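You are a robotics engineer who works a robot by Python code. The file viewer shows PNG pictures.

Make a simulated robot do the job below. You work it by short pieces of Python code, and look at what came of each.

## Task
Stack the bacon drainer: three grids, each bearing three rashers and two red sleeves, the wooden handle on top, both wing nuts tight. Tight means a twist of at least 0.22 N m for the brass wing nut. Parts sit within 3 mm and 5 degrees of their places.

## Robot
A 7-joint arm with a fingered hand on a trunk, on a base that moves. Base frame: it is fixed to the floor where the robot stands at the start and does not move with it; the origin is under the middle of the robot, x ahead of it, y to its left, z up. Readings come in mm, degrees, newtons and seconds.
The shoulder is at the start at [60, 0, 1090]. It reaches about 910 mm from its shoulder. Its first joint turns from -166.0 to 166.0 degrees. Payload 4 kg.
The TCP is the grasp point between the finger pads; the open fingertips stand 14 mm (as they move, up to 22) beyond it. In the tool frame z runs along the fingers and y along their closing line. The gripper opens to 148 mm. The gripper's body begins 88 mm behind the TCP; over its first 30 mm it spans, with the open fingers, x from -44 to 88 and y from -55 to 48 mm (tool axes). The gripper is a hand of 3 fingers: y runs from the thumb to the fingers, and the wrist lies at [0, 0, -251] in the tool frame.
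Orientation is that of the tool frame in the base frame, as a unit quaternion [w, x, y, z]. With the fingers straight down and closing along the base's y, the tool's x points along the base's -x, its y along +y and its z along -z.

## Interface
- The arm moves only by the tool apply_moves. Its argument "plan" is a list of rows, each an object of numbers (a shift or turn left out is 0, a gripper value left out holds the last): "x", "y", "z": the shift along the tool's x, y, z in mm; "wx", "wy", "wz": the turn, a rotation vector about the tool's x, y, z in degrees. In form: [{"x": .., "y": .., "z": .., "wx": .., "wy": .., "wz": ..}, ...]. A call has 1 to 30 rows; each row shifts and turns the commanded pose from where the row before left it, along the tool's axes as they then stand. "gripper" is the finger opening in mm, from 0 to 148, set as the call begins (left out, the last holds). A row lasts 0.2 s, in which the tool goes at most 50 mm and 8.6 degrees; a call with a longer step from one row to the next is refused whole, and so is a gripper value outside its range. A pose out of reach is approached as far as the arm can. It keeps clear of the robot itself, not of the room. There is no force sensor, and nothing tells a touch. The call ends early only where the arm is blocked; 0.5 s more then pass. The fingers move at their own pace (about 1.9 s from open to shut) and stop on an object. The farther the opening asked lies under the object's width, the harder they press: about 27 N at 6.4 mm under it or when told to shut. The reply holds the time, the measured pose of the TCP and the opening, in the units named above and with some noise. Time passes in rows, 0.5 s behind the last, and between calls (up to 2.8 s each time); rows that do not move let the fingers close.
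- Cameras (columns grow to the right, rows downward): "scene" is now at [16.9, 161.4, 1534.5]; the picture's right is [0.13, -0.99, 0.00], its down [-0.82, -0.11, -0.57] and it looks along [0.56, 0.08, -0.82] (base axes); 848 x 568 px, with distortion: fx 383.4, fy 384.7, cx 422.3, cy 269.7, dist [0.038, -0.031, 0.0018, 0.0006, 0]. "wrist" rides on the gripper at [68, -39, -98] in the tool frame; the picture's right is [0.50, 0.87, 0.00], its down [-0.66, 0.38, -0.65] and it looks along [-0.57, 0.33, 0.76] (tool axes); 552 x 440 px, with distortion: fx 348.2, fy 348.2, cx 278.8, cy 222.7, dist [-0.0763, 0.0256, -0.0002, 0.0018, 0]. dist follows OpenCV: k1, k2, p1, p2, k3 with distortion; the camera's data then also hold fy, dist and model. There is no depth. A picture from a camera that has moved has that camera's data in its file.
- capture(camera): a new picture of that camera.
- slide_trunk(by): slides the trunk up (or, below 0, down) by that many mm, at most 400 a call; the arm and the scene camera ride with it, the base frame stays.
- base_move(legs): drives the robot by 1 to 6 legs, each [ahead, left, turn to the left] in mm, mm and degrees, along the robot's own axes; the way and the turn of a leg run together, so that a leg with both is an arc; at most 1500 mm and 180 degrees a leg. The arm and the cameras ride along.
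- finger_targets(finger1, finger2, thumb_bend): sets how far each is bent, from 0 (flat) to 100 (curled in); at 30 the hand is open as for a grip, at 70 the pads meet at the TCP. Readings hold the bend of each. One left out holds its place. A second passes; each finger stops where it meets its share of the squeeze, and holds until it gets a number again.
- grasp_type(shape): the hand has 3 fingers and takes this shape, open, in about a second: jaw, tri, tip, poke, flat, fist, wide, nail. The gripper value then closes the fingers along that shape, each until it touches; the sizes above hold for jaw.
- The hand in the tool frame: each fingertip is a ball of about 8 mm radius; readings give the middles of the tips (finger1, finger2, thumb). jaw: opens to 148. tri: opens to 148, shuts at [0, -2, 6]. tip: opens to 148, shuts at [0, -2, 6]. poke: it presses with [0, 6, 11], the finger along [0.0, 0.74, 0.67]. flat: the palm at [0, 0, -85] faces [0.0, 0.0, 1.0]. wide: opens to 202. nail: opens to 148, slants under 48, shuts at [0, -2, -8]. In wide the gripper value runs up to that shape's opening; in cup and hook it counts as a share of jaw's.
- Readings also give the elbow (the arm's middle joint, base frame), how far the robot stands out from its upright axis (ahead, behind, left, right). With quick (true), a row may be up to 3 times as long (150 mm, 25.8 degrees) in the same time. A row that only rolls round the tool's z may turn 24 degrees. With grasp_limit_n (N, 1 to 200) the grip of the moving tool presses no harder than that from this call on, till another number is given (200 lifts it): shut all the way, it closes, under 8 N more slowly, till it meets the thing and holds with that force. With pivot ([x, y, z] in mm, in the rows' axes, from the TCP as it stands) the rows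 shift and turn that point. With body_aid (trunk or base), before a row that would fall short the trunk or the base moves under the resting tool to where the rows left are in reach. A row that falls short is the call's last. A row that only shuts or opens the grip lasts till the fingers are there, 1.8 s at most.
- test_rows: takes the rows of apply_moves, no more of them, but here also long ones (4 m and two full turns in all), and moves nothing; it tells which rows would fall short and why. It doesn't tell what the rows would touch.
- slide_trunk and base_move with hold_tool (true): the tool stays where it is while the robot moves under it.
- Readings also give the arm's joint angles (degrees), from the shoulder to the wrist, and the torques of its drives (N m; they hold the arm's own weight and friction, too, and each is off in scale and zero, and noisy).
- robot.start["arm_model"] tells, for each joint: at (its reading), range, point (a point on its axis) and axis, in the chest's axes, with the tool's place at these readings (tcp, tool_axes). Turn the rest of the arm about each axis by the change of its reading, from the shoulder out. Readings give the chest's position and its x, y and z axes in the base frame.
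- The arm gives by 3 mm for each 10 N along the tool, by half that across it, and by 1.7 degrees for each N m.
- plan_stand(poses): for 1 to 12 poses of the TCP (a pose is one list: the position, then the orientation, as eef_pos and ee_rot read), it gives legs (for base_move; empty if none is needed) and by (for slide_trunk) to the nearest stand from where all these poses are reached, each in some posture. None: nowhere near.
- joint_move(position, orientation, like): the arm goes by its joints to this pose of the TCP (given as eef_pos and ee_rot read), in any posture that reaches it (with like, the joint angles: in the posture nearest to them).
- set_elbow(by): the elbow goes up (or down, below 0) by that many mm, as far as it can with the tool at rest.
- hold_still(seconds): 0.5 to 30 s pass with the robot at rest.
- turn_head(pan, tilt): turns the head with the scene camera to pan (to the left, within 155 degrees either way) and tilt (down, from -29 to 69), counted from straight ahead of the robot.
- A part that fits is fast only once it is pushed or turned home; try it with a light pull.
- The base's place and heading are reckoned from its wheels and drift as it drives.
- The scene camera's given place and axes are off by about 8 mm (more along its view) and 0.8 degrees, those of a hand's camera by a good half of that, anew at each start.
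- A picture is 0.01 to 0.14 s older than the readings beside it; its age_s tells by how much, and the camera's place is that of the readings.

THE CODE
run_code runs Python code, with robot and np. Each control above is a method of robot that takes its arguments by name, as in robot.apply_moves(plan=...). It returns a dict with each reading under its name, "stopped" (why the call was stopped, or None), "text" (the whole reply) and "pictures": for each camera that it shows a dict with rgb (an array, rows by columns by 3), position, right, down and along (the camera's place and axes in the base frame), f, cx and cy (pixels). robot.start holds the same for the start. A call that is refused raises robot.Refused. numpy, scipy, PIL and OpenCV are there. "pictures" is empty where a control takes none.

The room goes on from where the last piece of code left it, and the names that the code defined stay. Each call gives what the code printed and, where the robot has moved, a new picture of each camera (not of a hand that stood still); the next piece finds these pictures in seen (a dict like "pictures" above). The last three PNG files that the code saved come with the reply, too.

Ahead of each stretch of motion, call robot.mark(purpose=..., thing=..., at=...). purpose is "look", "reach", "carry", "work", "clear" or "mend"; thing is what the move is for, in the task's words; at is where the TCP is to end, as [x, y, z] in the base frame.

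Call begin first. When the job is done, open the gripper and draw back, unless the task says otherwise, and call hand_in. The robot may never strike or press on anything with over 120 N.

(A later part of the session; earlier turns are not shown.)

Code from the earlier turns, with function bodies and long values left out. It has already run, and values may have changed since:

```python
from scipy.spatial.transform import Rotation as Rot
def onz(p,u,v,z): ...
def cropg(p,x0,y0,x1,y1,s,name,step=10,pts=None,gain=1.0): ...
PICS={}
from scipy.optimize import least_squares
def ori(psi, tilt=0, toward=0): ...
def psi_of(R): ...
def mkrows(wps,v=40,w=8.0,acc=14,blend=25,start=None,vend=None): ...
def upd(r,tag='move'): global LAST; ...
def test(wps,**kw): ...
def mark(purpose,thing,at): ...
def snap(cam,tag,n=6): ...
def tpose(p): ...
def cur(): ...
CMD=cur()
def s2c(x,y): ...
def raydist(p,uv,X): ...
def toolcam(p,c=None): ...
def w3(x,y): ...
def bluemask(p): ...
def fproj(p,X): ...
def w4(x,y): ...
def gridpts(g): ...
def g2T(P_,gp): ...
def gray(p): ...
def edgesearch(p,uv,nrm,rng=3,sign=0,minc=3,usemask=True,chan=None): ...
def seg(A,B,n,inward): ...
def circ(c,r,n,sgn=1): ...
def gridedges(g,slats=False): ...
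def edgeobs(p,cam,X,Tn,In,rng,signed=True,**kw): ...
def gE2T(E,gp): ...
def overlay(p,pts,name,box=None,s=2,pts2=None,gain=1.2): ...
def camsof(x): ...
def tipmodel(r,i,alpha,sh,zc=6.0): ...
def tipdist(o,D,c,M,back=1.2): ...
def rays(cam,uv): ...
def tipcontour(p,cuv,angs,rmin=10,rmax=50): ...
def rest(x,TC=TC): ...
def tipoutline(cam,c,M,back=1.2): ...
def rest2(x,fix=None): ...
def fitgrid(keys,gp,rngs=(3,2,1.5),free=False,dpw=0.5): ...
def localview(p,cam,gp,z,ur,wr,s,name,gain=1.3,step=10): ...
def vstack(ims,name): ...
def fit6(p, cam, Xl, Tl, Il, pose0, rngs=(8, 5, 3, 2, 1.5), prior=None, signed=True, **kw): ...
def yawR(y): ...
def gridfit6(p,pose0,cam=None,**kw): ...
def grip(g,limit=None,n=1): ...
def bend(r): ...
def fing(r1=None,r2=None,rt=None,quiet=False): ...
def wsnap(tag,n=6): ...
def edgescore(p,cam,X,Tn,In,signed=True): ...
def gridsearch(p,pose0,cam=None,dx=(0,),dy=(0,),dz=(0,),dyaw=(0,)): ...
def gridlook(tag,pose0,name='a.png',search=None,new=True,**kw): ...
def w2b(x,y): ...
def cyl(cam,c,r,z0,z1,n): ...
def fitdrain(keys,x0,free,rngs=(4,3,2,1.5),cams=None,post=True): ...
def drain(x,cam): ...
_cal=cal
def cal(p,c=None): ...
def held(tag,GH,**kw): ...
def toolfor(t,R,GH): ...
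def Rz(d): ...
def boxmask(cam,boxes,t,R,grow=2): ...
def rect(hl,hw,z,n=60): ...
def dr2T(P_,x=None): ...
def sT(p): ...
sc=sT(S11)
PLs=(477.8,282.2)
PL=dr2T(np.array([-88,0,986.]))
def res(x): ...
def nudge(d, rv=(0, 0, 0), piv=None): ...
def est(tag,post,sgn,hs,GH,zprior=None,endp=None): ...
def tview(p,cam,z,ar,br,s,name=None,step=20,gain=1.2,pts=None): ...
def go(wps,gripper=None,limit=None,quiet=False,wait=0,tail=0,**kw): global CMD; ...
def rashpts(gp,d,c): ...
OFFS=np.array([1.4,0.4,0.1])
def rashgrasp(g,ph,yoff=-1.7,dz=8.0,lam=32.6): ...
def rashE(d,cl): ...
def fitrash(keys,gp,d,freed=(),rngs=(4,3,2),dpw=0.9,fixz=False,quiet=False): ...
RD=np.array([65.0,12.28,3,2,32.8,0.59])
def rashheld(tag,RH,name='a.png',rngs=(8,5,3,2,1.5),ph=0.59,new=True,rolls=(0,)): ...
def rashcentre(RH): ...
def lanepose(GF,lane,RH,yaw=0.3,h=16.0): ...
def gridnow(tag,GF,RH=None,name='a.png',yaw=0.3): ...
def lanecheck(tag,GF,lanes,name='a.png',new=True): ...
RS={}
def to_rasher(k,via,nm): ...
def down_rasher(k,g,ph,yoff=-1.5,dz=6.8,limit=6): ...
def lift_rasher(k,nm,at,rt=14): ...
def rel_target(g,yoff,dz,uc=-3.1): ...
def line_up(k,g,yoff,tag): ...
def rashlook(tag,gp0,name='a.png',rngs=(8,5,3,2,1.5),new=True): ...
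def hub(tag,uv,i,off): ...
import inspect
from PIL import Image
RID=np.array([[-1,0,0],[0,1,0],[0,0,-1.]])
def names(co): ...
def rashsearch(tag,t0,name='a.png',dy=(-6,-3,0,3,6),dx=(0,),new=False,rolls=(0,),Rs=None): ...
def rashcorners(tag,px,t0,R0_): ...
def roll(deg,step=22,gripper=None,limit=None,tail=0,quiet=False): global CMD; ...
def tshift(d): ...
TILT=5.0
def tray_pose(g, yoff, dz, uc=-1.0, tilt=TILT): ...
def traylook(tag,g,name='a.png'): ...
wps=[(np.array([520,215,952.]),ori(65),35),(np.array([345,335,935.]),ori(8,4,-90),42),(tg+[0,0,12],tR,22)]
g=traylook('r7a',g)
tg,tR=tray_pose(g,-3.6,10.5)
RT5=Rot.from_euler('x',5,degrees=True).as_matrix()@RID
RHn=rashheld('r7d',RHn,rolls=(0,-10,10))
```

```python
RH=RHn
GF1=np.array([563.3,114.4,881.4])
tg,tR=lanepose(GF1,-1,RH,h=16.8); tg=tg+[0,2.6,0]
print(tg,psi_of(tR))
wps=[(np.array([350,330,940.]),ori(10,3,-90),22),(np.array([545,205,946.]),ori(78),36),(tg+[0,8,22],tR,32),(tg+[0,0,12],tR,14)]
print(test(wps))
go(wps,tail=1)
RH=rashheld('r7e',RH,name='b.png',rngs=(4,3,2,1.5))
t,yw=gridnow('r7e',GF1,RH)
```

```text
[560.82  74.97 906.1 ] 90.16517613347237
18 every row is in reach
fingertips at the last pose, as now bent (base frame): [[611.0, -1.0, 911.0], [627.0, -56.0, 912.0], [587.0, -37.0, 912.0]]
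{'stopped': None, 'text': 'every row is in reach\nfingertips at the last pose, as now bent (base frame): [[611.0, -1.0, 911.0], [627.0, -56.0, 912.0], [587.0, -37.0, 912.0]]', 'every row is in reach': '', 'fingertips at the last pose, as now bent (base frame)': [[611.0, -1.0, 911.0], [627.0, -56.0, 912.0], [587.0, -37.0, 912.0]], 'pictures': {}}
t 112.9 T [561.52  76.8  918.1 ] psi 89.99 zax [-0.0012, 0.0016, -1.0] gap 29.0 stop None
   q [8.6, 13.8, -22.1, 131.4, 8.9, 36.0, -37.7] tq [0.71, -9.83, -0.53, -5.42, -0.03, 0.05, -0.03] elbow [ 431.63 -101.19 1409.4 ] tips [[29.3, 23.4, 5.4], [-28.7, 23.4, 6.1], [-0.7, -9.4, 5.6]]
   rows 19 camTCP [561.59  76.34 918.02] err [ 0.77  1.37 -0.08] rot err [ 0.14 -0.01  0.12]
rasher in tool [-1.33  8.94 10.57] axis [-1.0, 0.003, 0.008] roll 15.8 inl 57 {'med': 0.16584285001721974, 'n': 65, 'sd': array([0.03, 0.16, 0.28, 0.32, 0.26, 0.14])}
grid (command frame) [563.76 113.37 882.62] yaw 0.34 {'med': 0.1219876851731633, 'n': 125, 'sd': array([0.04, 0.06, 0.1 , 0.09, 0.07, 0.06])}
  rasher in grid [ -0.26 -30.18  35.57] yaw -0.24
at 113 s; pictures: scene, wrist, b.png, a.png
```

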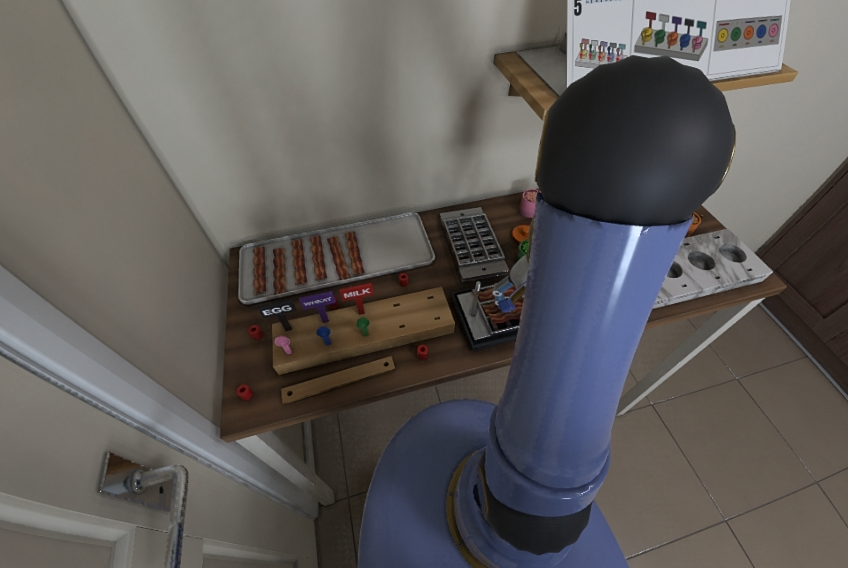

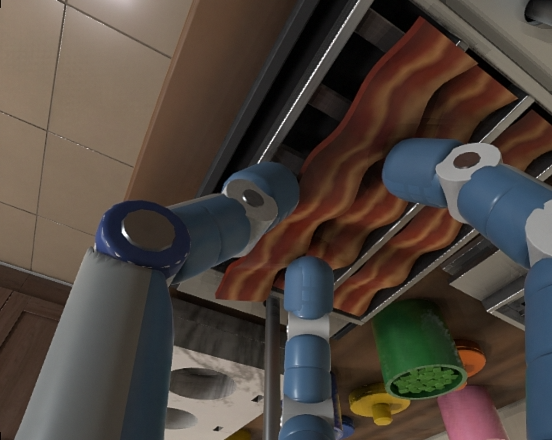

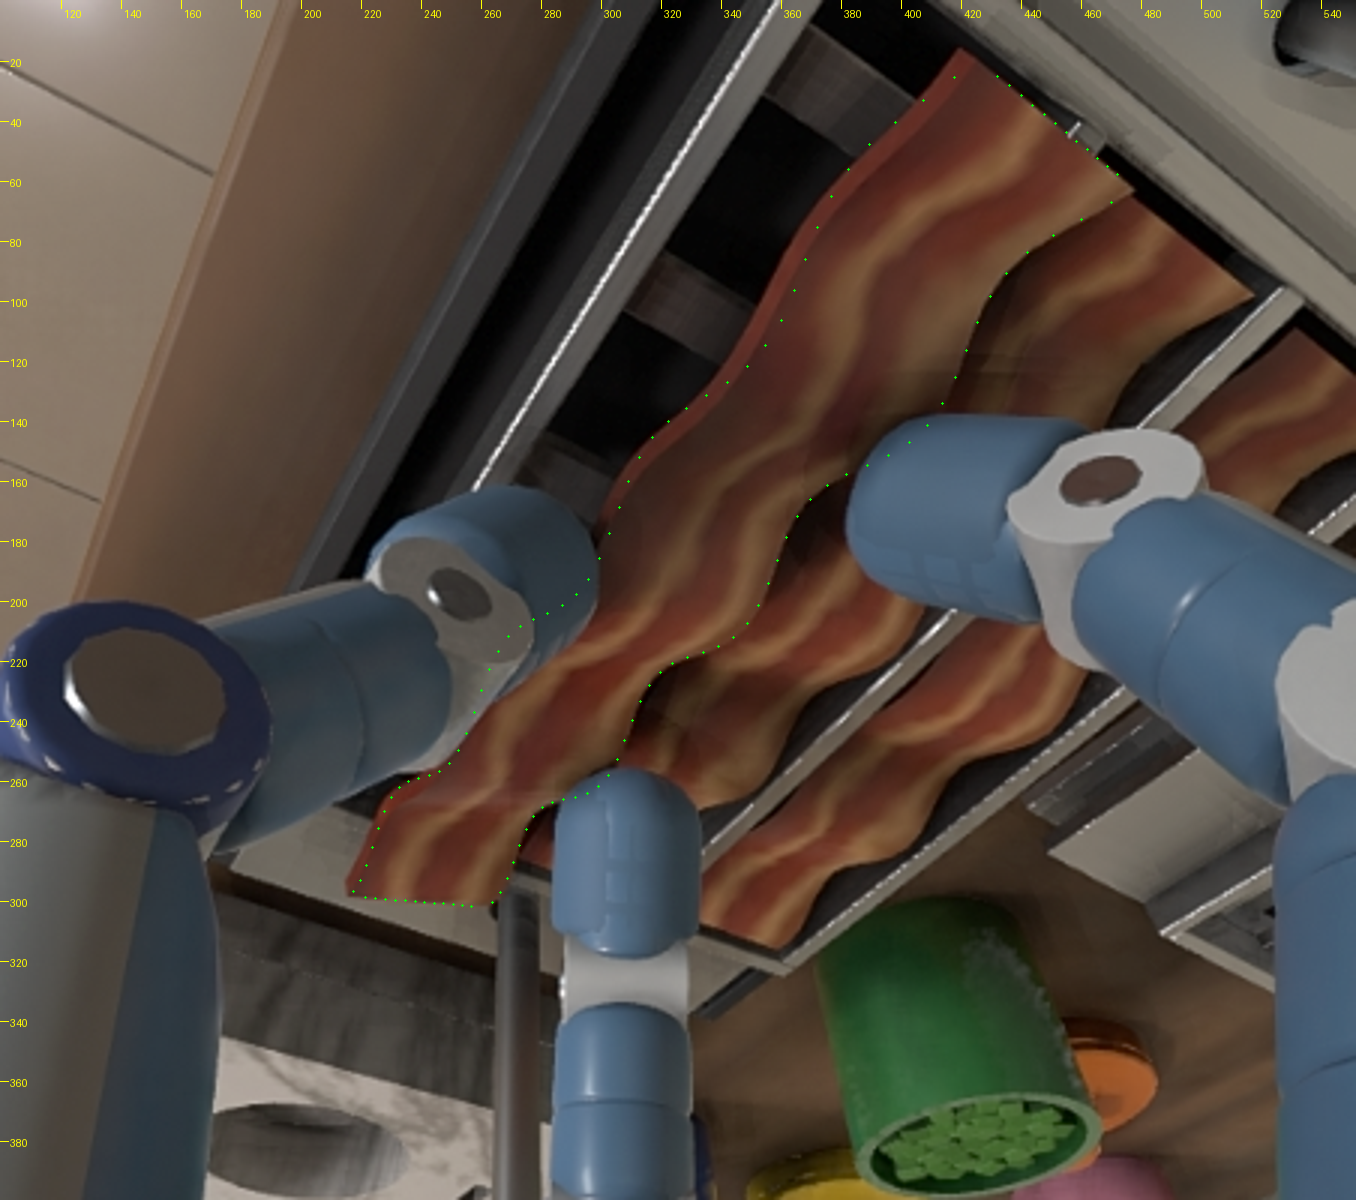

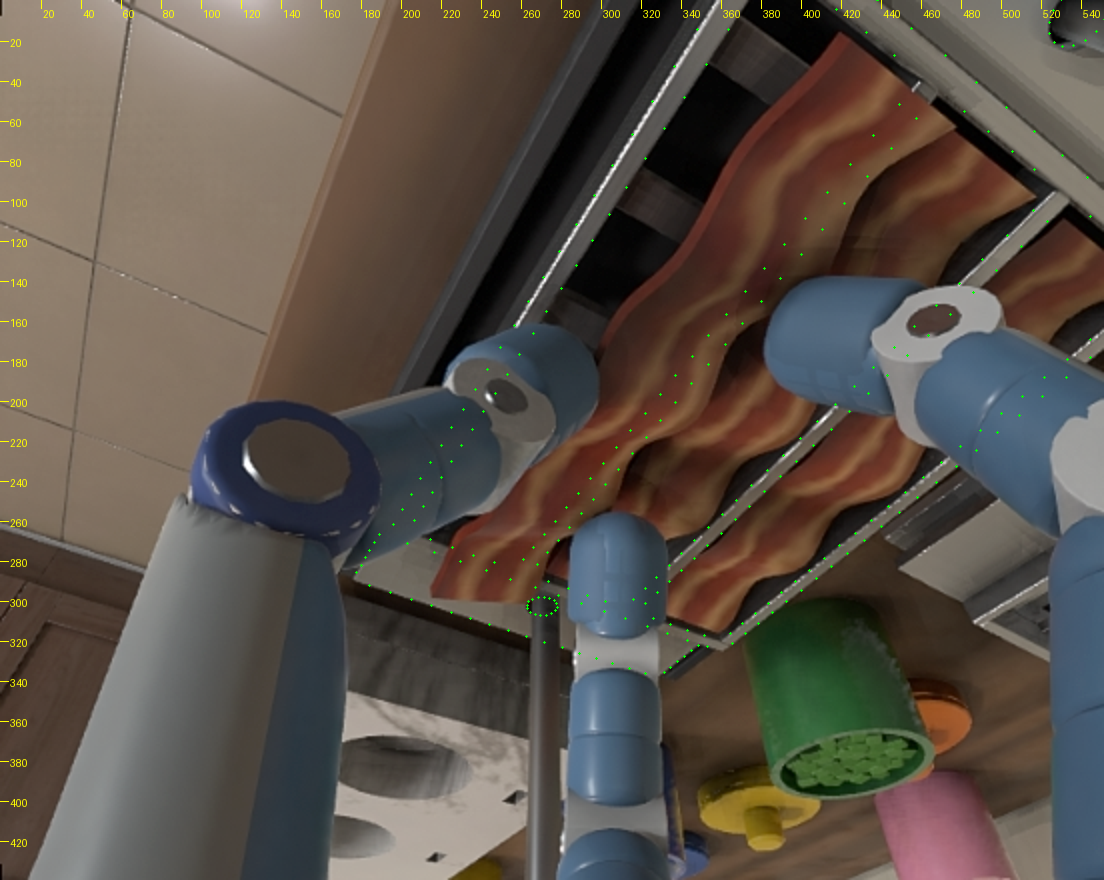

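```python
go([(*nudge((0.2,-1.3,-10.6)),6)],blend=10,tail=1)
wsnap('r7f'); t,yw=gridnow('r7f',t,RH,name=None)
```

```text
t 113.9 T [561.56  74.4  908.4 ] psi 89.99 zax [0.0004, 0.0028, -1.0] gap 29.0 stop None
   q [9.2, 15.1, -21.7, 132.2, 10.0, 34.1, -38.8] tq [-0.07, -10.59, -0.49, -4.39, -0.04, -0.01, 0.01] elbow [ 436.63  -95.35 1404.8 ] tips [[29.3, 23.4, 5.4], [-28.7, 23.4, 6.1], [-0.7, -9.4, 5.6]]
   rows 4 camTCP [563.38  73.8  906.25] err [ 2.37  0.13 -1.25] rot err [0.13 0.04 0.12]
grid (command frame) [563.06 114.27 882.78] yaw 0.27 {'med': 0.13939924419775815, 'n': 140, 'sd': array([0.05, 0.06, 0.11, 0.07, 0.08, 0.04])}
  rasher in grid [  0.59 -32.38  24.79] yaw -0.16
at 114 s; pictures: scene, wrist
```

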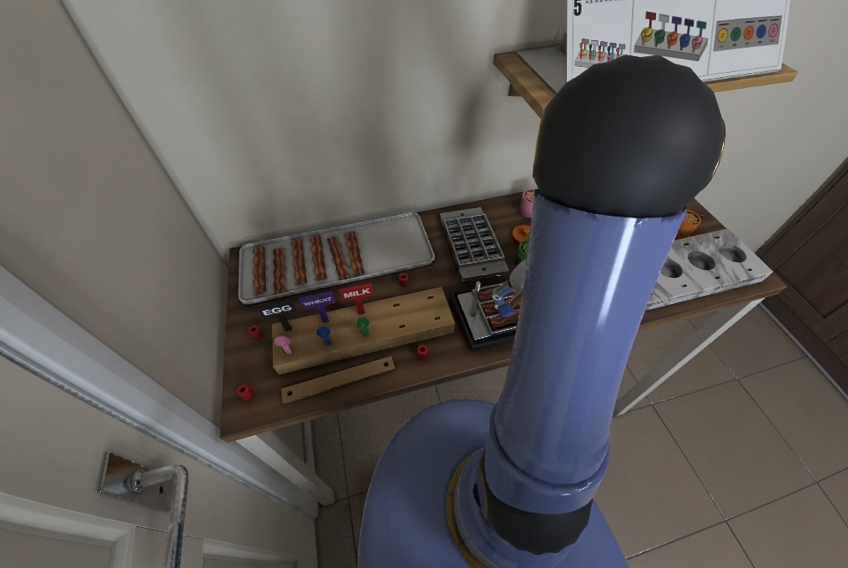

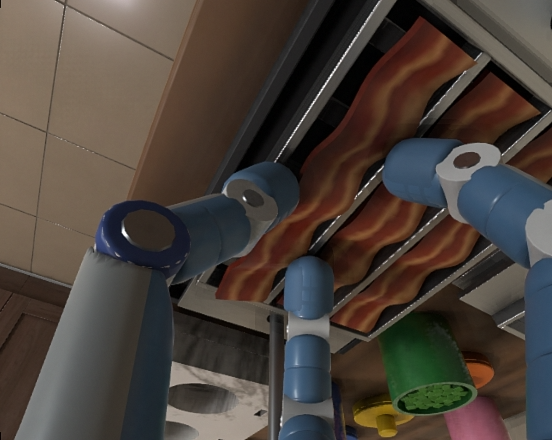

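```python
mark('clear','rasher',(558,85,935))
fing(52,52,11.5)
_=lanecheck('r7g',t,(-1,0),name='b.png')
```

```text
t 115.2 T [561.46  74.42 908.2 ] psi 89.99 zax [0.0004, 0.0028, -1.0] gap 45.8 stop None
   q [9.2, 15.1, -21.7, 132.2, 10.0, 34.0, -38.9] tq [0.88, -9.97, -0.12, -5.16, 0.11, 0.04, -0.07] elbow [ 435.36  -93.63 1404.7 ] tips [[43.3, 31.2, 5.5], [-43.1, 32.2, 6.3], [-0.8, -12.2, 4.5]]
   bend [46.0, 45.0, 67.0] camTCP [563.25  73.78 905.96] err [ 2.23  0.1  -1.54] rot err [0.13 0.03 0.16]
grid (command frame) [563.49 114.52 882.76] yaw 0.34 {'med': 0.15283146583013715, 'n': 205, 'sd': array([0.06, 0.05, 0.08, 0.06, 0.07, 0.04])}
lane -1 offset [-0.11  1.55  0.  ] yaw -0.25 inl 57 | free z [-0.12  1.26  0.46]
lane 0 offset [0.44 2.09 0.  ] yaw 0.32 inl 43 | free z [0.45 1.38 0.69]
at 115 s; pictures: scene, wrist, b.png
```

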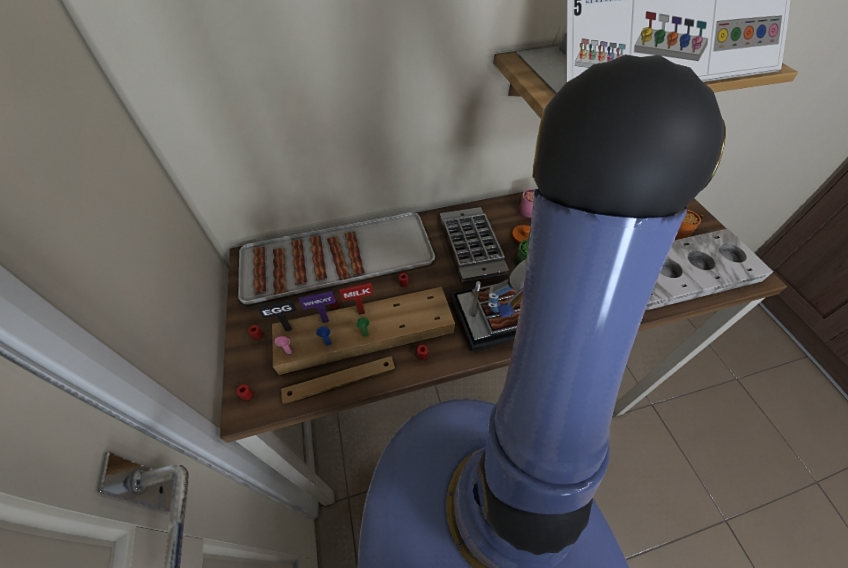

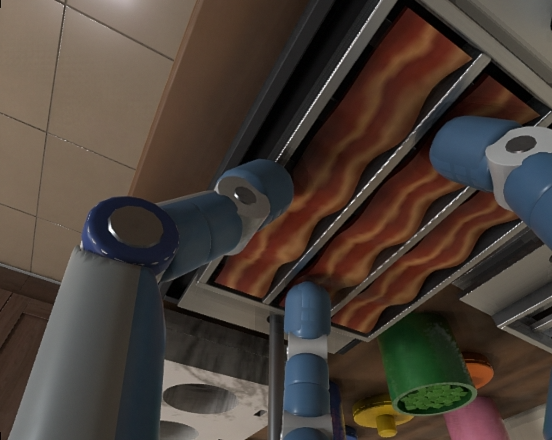

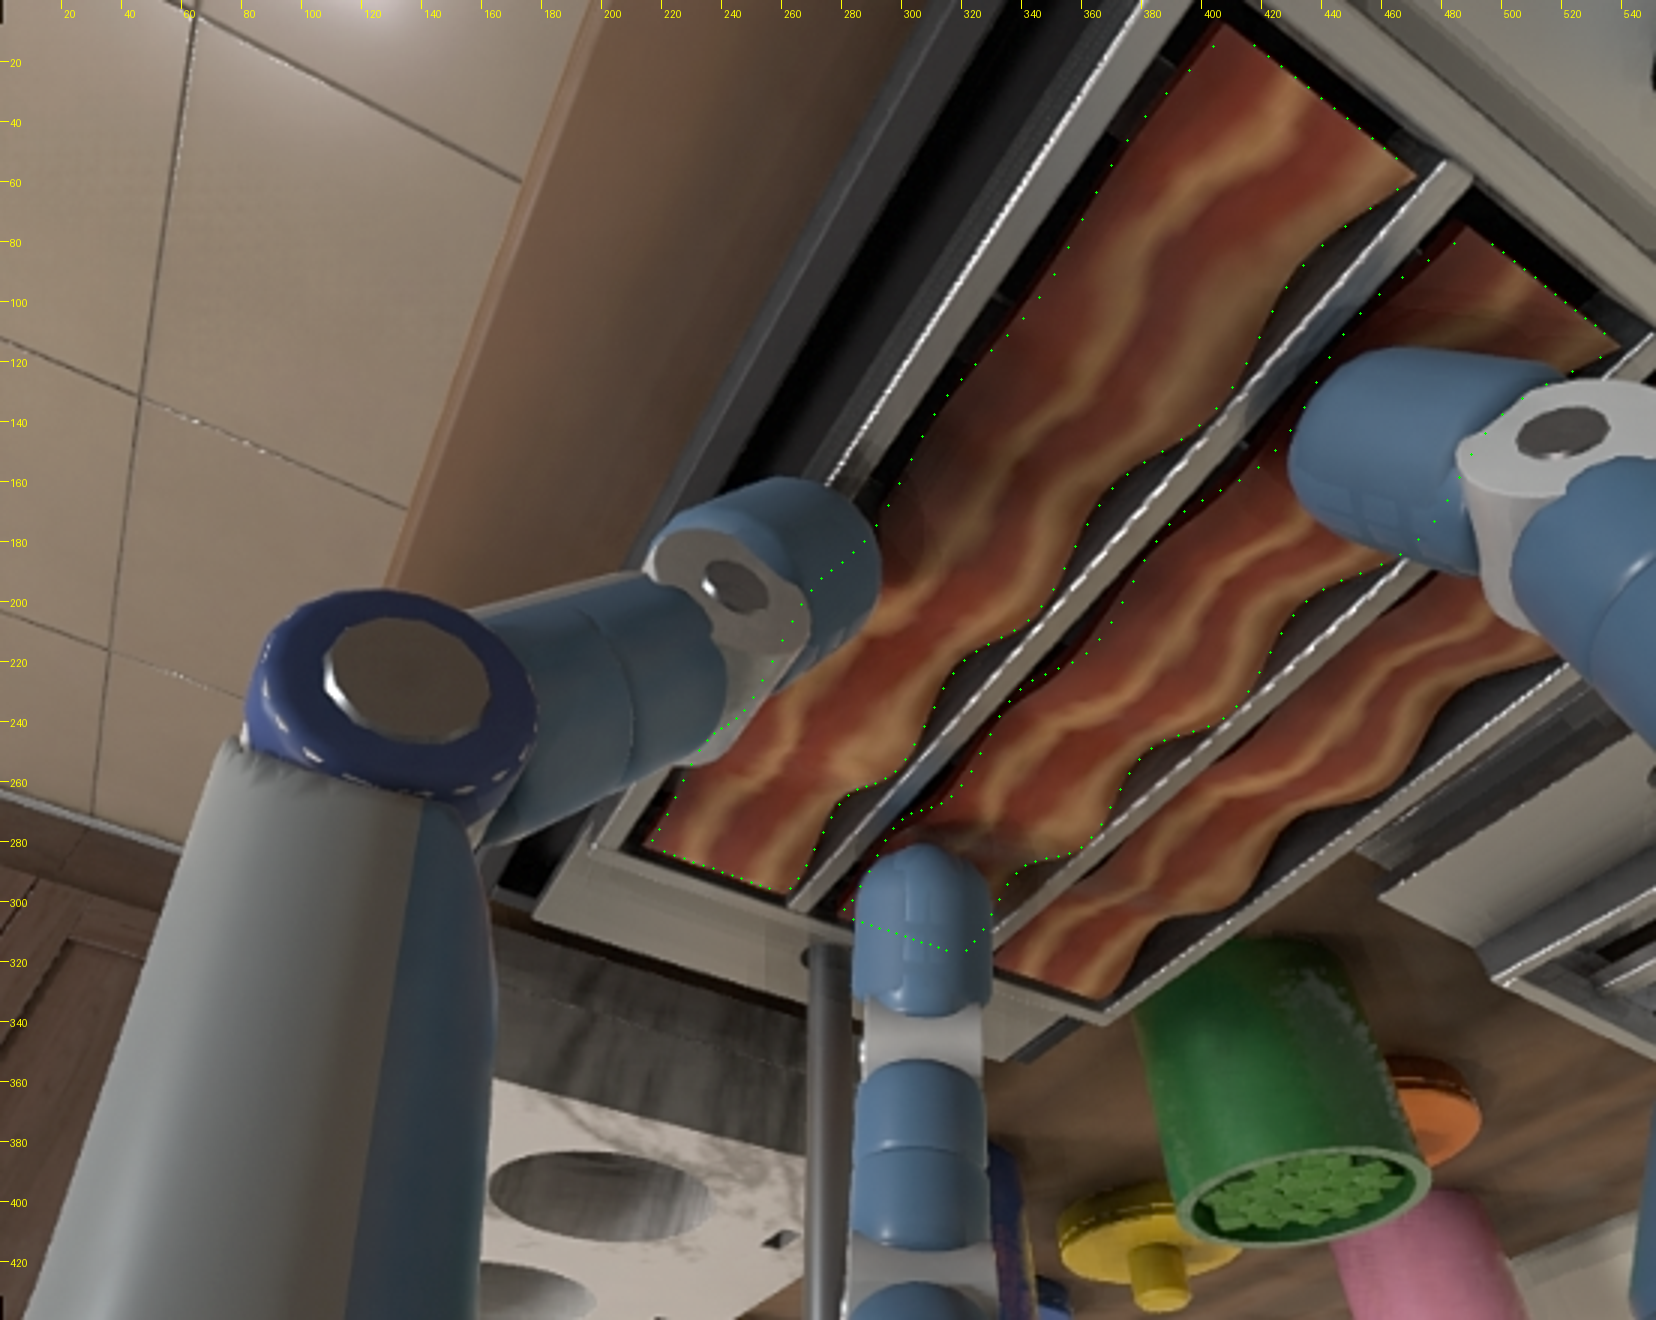

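```python
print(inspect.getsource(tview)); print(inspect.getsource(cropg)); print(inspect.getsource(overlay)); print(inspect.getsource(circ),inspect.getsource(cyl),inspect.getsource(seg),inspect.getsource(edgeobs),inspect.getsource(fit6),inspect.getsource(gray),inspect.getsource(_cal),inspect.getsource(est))
s=snap('scene','c2s',16)
Image.fromarray(s['rgb']).crop((215,255,475,425)).resize((1820,1190),Image.BICUBIC).save('a.png')
```

```text
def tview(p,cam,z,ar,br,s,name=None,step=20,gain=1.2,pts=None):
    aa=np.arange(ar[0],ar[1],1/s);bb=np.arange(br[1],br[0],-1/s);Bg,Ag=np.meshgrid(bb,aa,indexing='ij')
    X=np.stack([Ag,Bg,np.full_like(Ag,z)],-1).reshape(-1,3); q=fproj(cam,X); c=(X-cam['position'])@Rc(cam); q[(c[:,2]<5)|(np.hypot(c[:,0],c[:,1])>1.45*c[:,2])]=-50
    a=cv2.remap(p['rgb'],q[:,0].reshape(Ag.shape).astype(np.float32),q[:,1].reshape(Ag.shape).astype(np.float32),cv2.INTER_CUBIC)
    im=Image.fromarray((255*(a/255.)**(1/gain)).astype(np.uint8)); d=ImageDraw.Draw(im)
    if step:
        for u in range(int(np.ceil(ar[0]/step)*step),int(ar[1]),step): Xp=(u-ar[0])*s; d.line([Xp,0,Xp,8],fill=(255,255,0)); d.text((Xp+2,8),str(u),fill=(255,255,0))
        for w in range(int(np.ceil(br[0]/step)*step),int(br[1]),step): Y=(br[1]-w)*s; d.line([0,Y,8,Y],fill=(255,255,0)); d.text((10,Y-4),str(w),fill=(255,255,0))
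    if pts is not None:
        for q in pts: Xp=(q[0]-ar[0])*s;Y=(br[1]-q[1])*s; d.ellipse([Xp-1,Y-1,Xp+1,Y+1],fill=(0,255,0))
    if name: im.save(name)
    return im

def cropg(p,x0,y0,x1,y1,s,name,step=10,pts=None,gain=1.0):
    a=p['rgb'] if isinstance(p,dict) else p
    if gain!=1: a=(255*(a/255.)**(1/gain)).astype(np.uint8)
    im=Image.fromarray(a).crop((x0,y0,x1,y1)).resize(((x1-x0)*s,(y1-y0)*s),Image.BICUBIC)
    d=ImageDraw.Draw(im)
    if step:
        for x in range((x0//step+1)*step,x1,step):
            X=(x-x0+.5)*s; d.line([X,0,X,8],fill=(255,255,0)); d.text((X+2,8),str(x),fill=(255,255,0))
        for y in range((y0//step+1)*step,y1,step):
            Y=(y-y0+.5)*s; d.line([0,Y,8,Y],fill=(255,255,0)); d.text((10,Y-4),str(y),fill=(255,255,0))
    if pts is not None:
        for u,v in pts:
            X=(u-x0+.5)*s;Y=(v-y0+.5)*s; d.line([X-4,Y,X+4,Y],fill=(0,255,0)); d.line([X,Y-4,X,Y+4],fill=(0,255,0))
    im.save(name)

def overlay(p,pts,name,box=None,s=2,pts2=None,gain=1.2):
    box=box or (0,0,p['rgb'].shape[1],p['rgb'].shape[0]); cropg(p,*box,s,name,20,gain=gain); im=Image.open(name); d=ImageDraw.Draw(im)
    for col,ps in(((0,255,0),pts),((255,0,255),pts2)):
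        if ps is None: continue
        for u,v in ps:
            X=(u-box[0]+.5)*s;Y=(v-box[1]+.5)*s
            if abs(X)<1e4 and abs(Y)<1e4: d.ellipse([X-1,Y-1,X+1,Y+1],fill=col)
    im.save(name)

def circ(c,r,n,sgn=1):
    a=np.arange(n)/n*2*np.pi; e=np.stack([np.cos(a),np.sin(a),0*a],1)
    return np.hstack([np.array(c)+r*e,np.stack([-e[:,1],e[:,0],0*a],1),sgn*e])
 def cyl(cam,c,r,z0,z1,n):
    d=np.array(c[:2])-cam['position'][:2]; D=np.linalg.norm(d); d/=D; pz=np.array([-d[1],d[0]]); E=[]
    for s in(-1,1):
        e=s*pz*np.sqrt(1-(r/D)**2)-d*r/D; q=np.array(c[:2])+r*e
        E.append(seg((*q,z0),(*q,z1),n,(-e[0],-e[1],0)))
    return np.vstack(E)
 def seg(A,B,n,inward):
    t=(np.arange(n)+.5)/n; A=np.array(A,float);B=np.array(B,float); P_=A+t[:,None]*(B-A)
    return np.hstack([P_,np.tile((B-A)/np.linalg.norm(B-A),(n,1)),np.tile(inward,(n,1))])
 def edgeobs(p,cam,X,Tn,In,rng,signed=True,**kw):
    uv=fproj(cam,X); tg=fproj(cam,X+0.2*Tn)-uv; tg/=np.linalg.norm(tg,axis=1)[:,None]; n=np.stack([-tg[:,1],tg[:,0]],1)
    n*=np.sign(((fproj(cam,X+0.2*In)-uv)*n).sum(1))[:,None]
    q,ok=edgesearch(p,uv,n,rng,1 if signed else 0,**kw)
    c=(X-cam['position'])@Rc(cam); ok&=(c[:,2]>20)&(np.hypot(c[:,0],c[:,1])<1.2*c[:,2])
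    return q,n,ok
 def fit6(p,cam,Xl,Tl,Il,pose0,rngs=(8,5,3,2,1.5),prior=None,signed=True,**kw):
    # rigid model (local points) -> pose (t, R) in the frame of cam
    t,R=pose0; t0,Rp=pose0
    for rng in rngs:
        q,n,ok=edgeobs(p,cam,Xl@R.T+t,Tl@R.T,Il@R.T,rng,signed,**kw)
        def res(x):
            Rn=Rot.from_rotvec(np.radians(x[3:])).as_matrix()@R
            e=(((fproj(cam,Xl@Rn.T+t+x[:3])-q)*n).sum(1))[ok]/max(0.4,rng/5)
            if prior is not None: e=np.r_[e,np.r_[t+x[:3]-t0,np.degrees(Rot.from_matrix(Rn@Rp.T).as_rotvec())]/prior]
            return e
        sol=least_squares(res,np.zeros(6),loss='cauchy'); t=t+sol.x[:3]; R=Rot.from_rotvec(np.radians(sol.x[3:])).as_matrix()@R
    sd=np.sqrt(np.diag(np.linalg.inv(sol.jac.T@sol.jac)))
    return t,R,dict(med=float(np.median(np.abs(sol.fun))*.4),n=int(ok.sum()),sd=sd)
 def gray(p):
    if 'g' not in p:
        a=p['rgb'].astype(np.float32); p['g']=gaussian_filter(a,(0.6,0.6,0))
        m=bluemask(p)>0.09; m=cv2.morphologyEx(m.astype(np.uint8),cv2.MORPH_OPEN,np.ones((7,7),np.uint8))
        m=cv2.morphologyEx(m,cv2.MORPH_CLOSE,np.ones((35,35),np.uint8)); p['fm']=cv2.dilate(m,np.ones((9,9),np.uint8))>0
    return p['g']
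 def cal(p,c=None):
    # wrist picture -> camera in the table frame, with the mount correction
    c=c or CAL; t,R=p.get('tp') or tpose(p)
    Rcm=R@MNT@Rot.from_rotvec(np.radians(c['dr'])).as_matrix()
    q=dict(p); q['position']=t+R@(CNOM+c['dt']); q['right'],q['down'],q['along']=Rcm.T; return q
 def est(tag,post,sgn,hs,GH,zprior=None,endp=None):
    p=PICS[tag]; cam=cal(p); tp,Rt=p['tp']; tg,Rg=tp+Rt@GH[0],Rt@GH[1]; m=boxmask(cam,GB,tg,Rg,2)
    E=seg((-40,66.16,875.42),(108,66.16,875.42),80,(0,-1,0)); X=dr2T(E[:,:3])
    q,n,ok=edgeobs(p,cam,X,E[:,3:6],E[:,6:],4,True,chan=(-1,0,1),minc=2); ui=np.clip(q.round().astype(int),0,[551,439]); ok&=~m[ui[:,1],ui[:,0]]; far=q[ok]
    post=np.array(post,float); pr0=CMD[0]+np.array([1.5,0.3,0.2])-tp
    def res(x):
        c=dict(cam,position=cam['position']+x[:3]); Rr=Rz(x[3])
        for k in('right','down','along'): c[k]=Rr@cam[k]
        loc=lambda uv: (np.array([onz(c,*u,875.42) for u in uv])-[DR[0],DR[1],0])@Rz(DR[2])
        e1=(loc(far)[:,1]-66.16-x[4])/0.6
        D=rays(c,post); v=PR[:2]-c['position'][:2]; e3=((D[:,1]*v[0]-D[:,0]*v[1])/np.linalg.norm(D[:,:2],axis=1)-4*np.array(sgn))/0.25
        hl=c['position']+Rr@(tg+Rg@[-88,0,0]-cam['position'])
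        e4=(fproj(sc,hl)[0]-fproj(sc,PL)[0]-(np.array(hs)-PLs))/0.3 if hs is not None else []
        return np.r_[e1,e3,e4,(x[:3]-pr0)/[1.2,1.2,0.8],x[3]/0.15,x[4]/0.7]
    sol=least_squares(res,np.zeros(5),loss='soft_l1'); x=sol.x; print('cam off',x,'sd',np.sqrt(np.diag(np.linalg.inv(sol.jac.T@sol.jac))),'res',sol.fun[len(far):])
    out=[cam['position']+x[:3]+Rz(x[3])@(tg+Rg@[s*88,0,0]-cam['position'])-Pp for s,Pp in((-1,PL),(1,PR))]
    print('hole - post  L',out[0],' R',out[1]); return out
at 115 s; pictures: a.png
```

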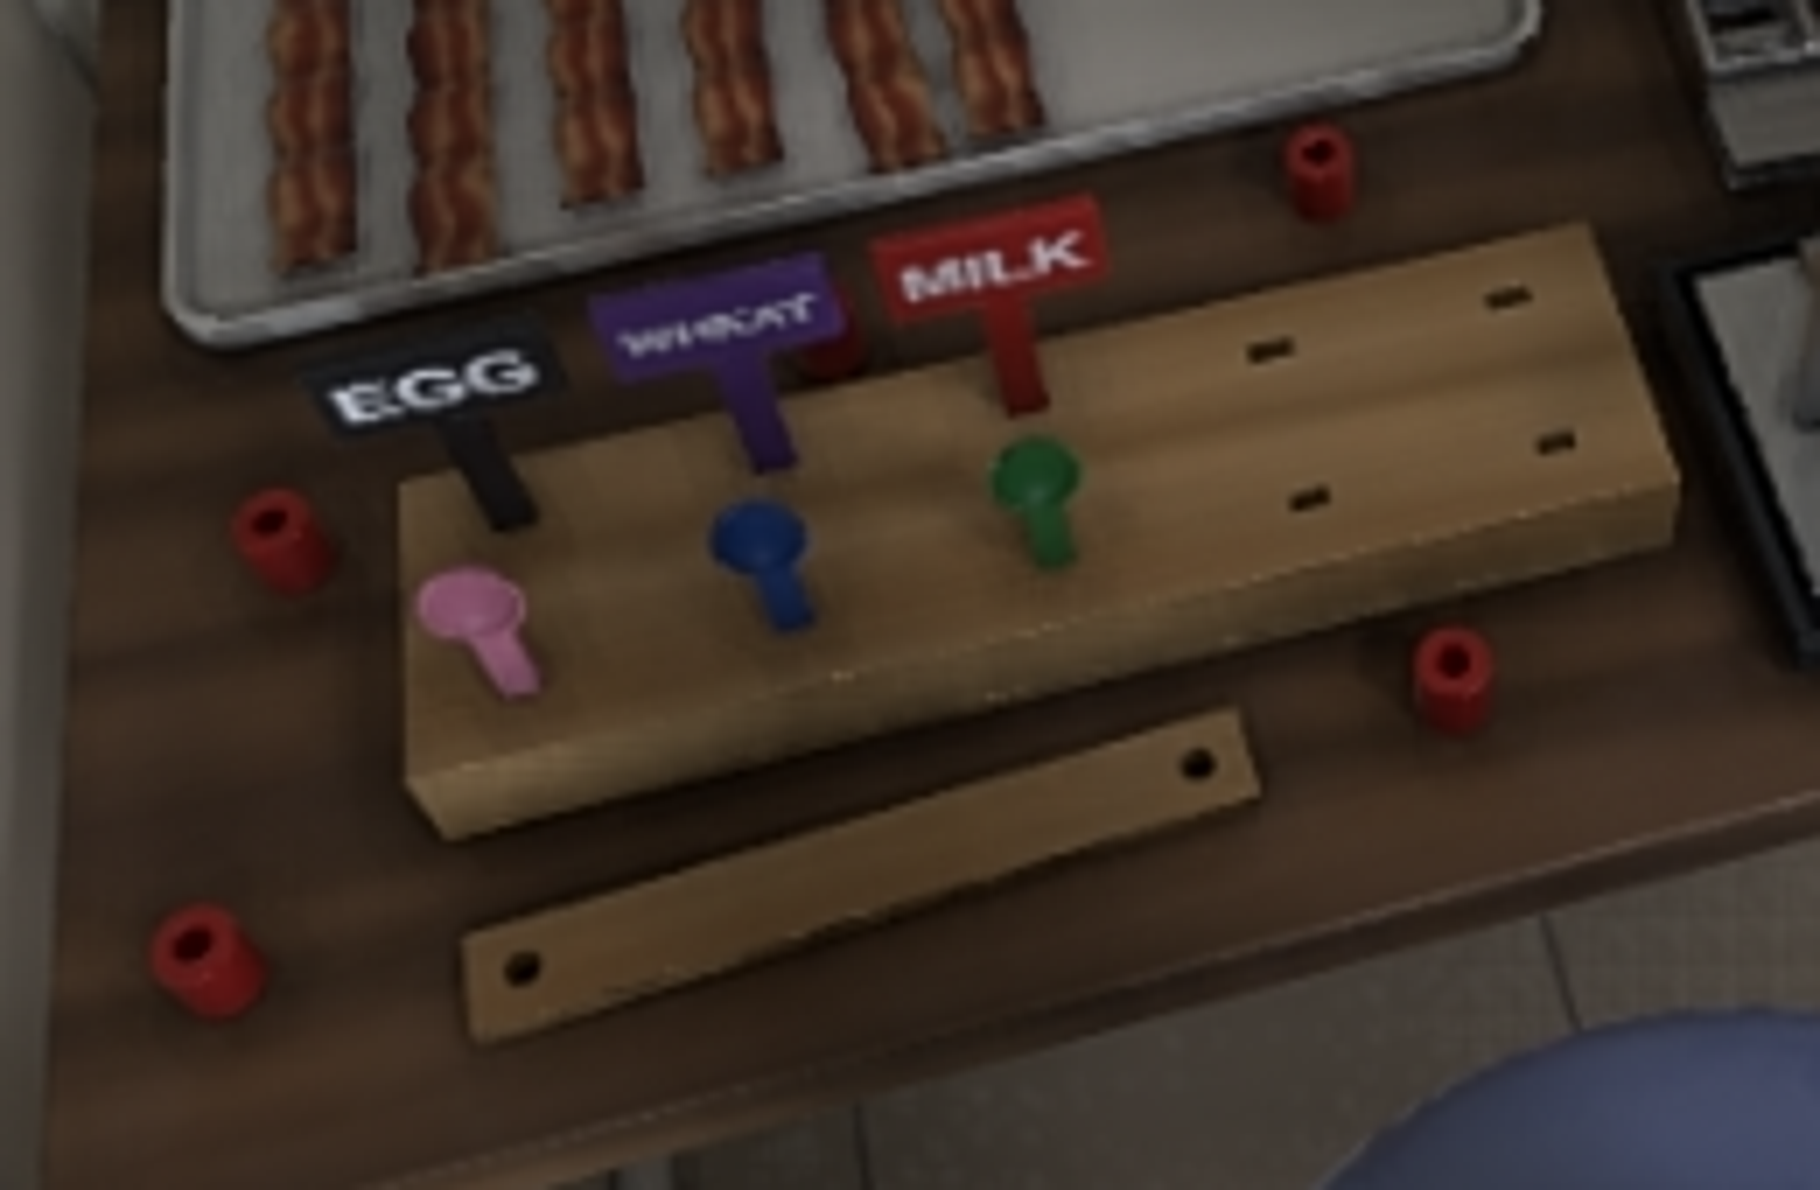

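```python
scn=sT(PICS['c2s']); print(scn['position'],sc['position'])
def Z(u,v,z): return onz(scn,215+u/7-.5,255+v/7-.5,z).round(1)
for nm,u,v,z in [('s1 top',1453,662,888),('s1 bottom front',1453,737,860),('s3 top',1319,152,888),('s3 bot front',1320,222,860),('s5 top',269,522,888),('s2 top',194,944,888),('s2 bot front',222,1020,860),('s4 bot front',833,378,860),
 ('block FL bot',450,840,860),('block FL top',410,780,897),('block BL top',400,485,897),('block BR top',1585,222,897),('block FR top',1680,478,897),('block FR bot',1670,540,860),
 ('handle hL',523,968,870),('handle hR',1197,764,870),('h c1',465,935,870),('h c2',1237,708,870),('h c3',1260,793,870),
 ('EGG foot',515,525,897),('WHEAT foot',772,468,897),('MILK foot',1025,410,897),('pink foot',520,692,897),('blue foot',790,625,897),('green foot',1055,562,897),
 ('MILK tl',872,240,984),('MILK tr',1095,195,984),('WHEAT tl',588,298,984),('WHEAT tr',822,253,984),('EGG tl',300,370,984),('pink top',470,600,960),('green top',1037,475,960),
 ('wall',50,1000,860),('wall2',95,150,860),('table front',1500,870,860),('drainer BL',1660,265,875.4),('tray FL',210,345,871)]: print(nm,Z(u,v,z))
print('PL',PL,onz(scn,*PLs,986))
```

```text
[ 270.8  -251.38 1539.3 ] [ 270.8  -251.38 1539.1 ]
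s1 top [356.1  60.  888. ]
s1 bottom front [353.9  52.2 860. ]
s3 top [361.5 233.2 888. ]
s3 bot front [359.3 227.6 860. ]
s5 top [ 55.4 187.1 888. ]
s2 top [ 37.8  70.8 888. ]
s2 bot front [ 34.8  62.5 860. ]
s4 bot front [206.5 211.  860. ]
block FL bot [ 91.8  95.3 860. ]
block FL top [ 92.5  95.3 897. ]
block BL top [ 92.5 183.2 897. ]
block BR top [429.5 180.8 897. ]
block FR top [429.3  92.  897. ]
block FR bot [429.4  93.4 860. ]
handle hL [110.7  50.9 870. ]
handle hR [285.3  58.4 870. ]
h c1 [ 97.1  63.5 870. ]
h c2 [298.9  71.2 870. ]
h c3 [299.6  46.1 870. ]
EGG foot [121.8 162.3 897. ]
WHEAT foot [190.3 161.4 897. ]
MILK foot [260.2 161.1 897. ]
pink foot [120.4 112.3 897. ]
blue foot [189.6 112.6 897. ]
green foot [259.9 112.2 897. ]
MILK tl [232.9 164.9 984. ]
MILK tr [289.7 163.7 984. ]
WHEAT tl [162.9 166.2 984. ]
WHEAT tr [220.3 164.3 984. ]
EGG tl [ 94.4 163.6 984. ]
pink top [125.1 104.  960. ]
green top [260.9 101.4 960. ]
wall [ -6.9  79.5 860. ]
wall2 [ -5.9 357.8 860. ]
table front [356.   13.2 860. ]
drainer BL [451.9 174.3 875.4]
tray FL [ 33.3 264.  871. ]
PL [471.26 113.7  986.  ] [473.53 111.93 986.  ]
at 115 s; pictures: none, as the robot has not moved
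```

```python
def test(wps,**kw):
    rows,path=mkrows(wps,start=CMD,**kw); r=robot.test_rows(plan=rows[:30]); print(len(rows),r['text'].split('\n')[0] if 'every row' in r['text'] else r['text'])
S1=np.array([355.,62.,887.])
wps=[(CMD[0]+[0,0,16],CMD[1],12),(np.array([530,52,945.]),ori(90),30),(np.array([400,52,942.]),ori(90),40),(S1+[0,0,28]-OFFS,ori(90),22)]
test(wps)
```

```text
11 every row is in reach
at 115 s; pictures: scene, wrist
```

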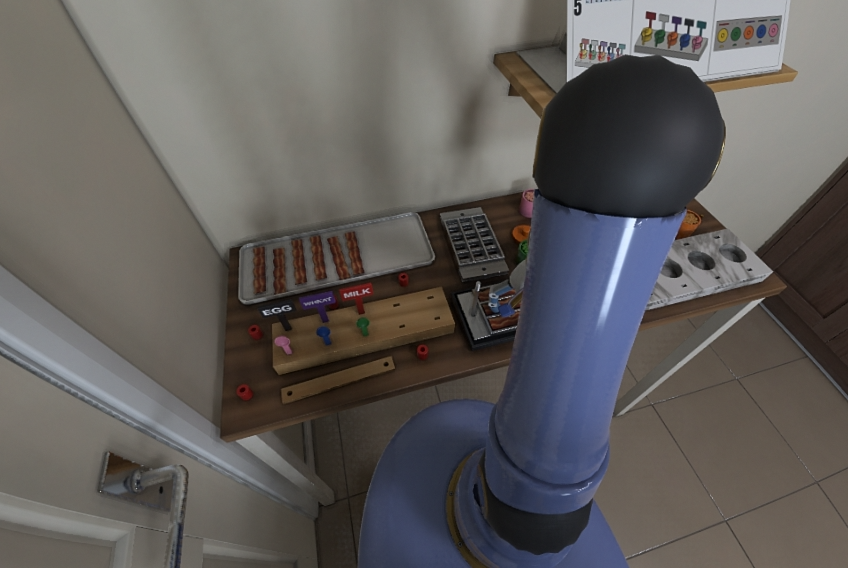

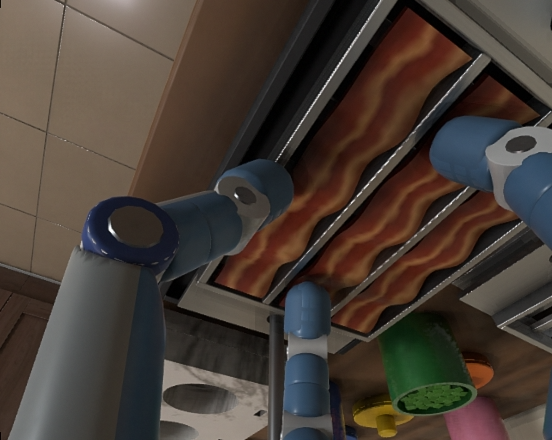

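```python
go([(CMD[0]+[-2,-2,16],CMD[1],12)],blend=8,quiet=True)
mark('reach','red sleeve',S1)
go(wps[1:],gripper=42,limit=12,tail=1)
p=wsnap('s1a'); cropg(p,200,60,440,300,5,'a.png',gain=1.3)
```

```text
t 118.3 T [353.59  63.81 912.2 ] psi 89.99 zax [0.0, 0.0, -1.0] gap 41.4 stop None
   q [-15.4, 7.3, -5.4, 141.1, 1.3, 31.7, 8.6] tq [0.88, -9.02, 0.45, -4.29, 0.1, -0.06, -0.05] elbow [ 383.82 -133.67 1419.1 ] tips [[25.0, 13.9, 6.0], [-24.9, 15.0, 6.0], [0.6, -28.9, 6.3]]
   rows 10 camTCP [352.58  65.25 911.24] err [-1.02  3.65 -3.66] rot err [-0.   -0.04  0.03]
at 118 s; pictures: scene, wrist, a.png
```

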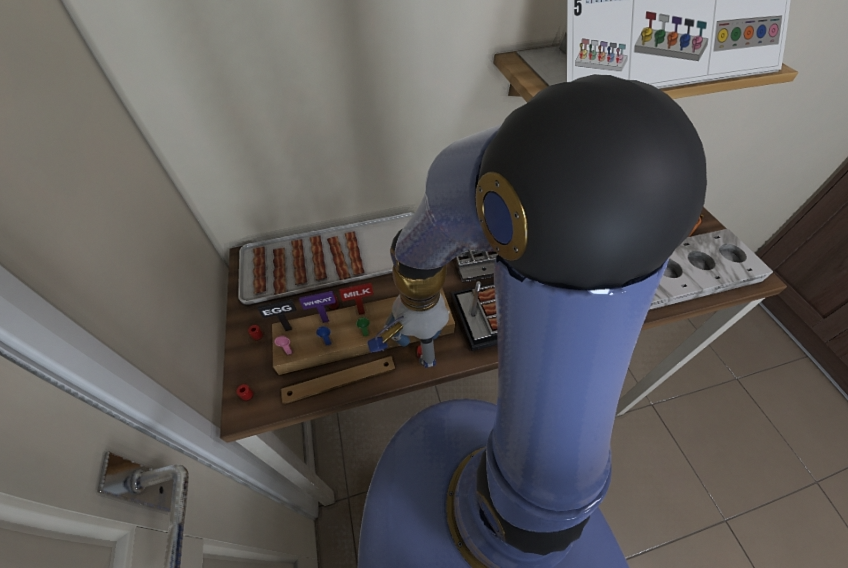

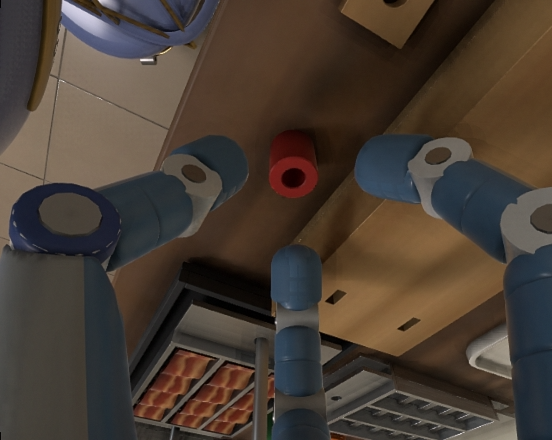

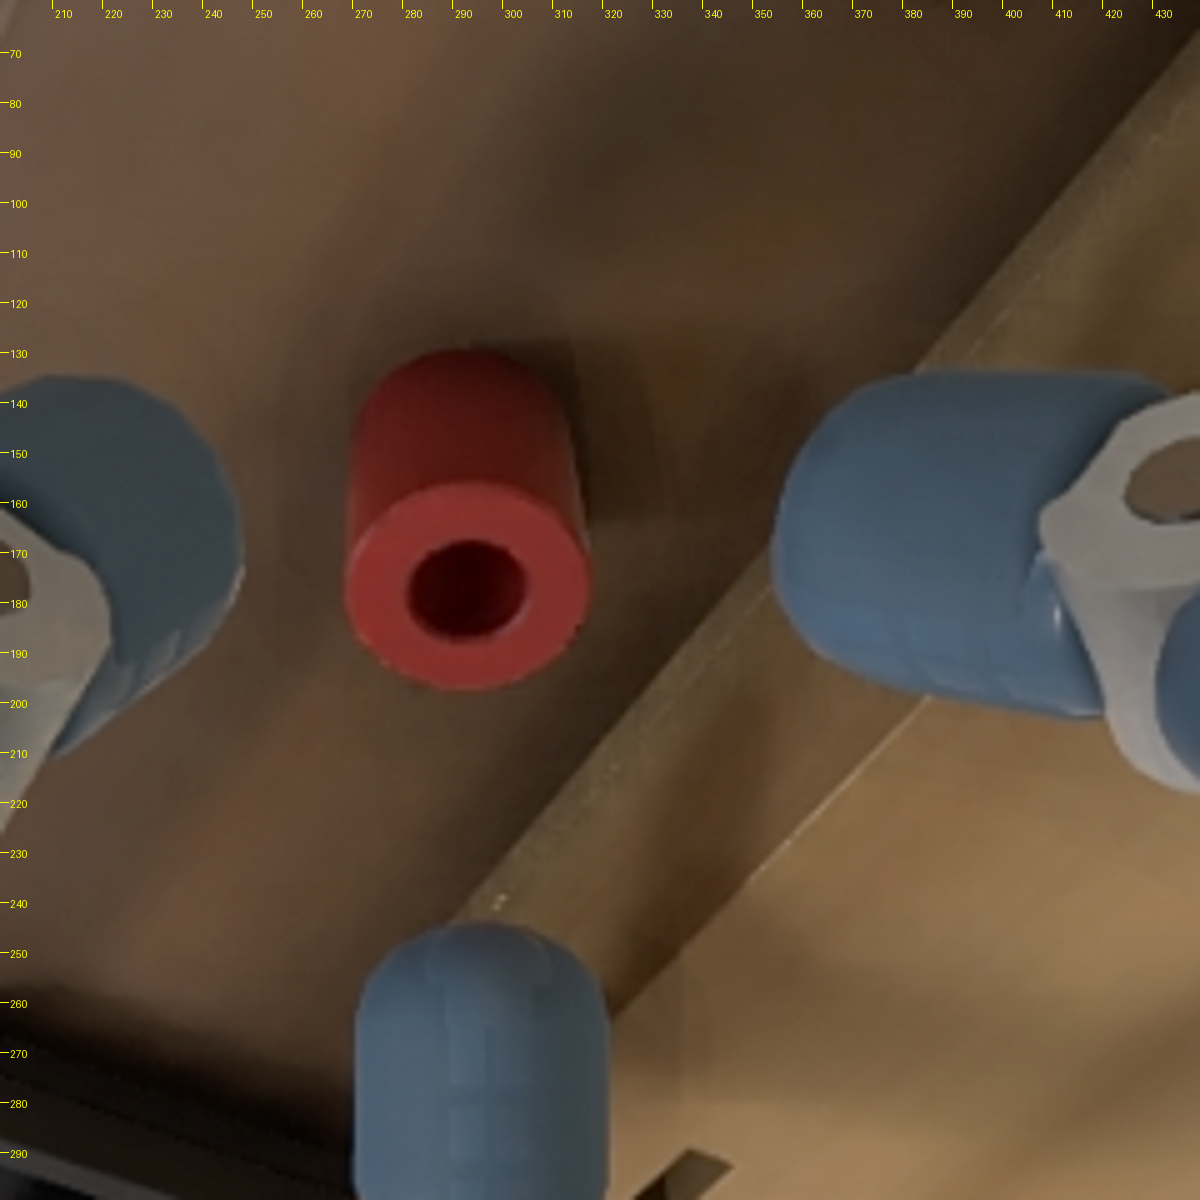

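```python
def slvE(cam,t,R,ro,ri,h):
    # sleeve with top centre t, axis R[:,2] (pointing up); returns edges in the frame of cam, and their kind
    cl=R.T@(cam['position']-t); az=np.arctan2(cl[1],cl[0])
    top=circ((0,0,0),ro,48,-1); hole=circ((0,0,0),ri,28,1); bot=circ((0,0,-h),ro,48,-1)
    bot=bot[(bot[:,0]*np.cos(az)+bot[:,1]*np.sin(az))>0.3*ro]
    side=cyl(dict(position=cl),(0,0),ro,-h+2,-3,8)
    E=np.vstack([top,hole,bot,side]); kind=np.r_[[0]*len(top),[1]*len(hole),[2]*len(bot),[3]*len(side)]
    return E[:,:3]@R.T+t,E[:,3:6]@R.T,E[:,6:]@R.T,kind
def fitslv(p,cam,t,R,dims,free=(),zfix=None,tiltsd=0.01,rngs=(8,5,3,2,1.5),nomask=False):
    gray(p); fm=p['fm']
    if nomask: p['fm']=np.zeros_like(fm)
    dims=np.array(dims,float); free=list(free); t=np.array(t,float); Rp=R
    for rng in rngs:
        X,Tn,In,kind=slvE(cam,t,R,*dims); q,n,ok=edgeobs(p,cam,X,Tn,In,rng,True,chan=(1,-.75,-.75),minc=1.5)
        def unp(x):
            dd=dims.copy(); dd[free]=x[5:]; return t+x[:3],Rot.from_rotvec(np.radians([x[3],x[4],0])).as_matrix()@R,dd
        def res(x):
            tt,RR,dd=unp(x); Xn=(((X-t)@R)*np.c_[np.where(kind==1,dd[1]/dims[1],dd[0]/dims[0]),np.where(kind==1,dd[1]/dims[1],dd[0]/dims[0]),np.full(len(X),dd[2]/dims[2])])@RR.T+tt
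            e=(((fproj(cam,Xn)-q)*n).sum(1))[ok]/max(0.4,rng/5)
            return np.r_[e,np.degrees(Rot.from_matrix(RR@Rp.T).as_rotvec()[:2])/tiltsd,[] if zfix is None else [(zfix(tt,RR,dd))]]
        so=least_squares(res,np.r_[np.zeros(5),dims[free]],loss='soft_l1'); t,R,dims=unp(so.x)
    p['fm']=fm
    return t,R,dims,dict(n=int(ok.sum()),med=round(float(np.median(np.abs(so.fun))*.4),2),sd=np.sqrt(np.diag(np.linalg.inv(so.jac.T@so.jac))))
p=PICS['s1a']; cam=cal(p); print(p['tp'][0])
t0=onz(cam,293,177.5,885)
t1,R1,dm,info=fitslv(p,cam,t0,np.eye(3),(9.5,4.5,25),free=(0,1,2),zfix=lambda t,R,d:(t[2]-d[2]-860.3)/0.05); print(t1,dm,info)
overlay(p,fproj(cam,slvE(cam,t1,R1,*dm)[0]),'a.png',(240,110,350,220),9)
for zt in(858,862):
    print(fitslv(p,cam,t1,np.eye(3),dm,free=(0,1,2),zfix=lambda t,R,d:(t[2]-d[2]-zt)/0.05)[::2])
```

```text
[352.58  65.25 911.24]
[356.55  66.14 883.79] [ 9.53  4.72 23.49] {'n': 109, 'med': 0.29, 'sd': array([0.07, 0.06, 0.15, 0.01, 0.01, 0.04, 0.07, 0.15])}
(array([357.6 ,  66.86, 881.88]), array([ 9.68,  4.8 , 23.88]))
(array([355.78,  65.6 , 885.21]), array([ 9.41,  4.66, 23.21]))
at 118 s; pictures: a.png
```

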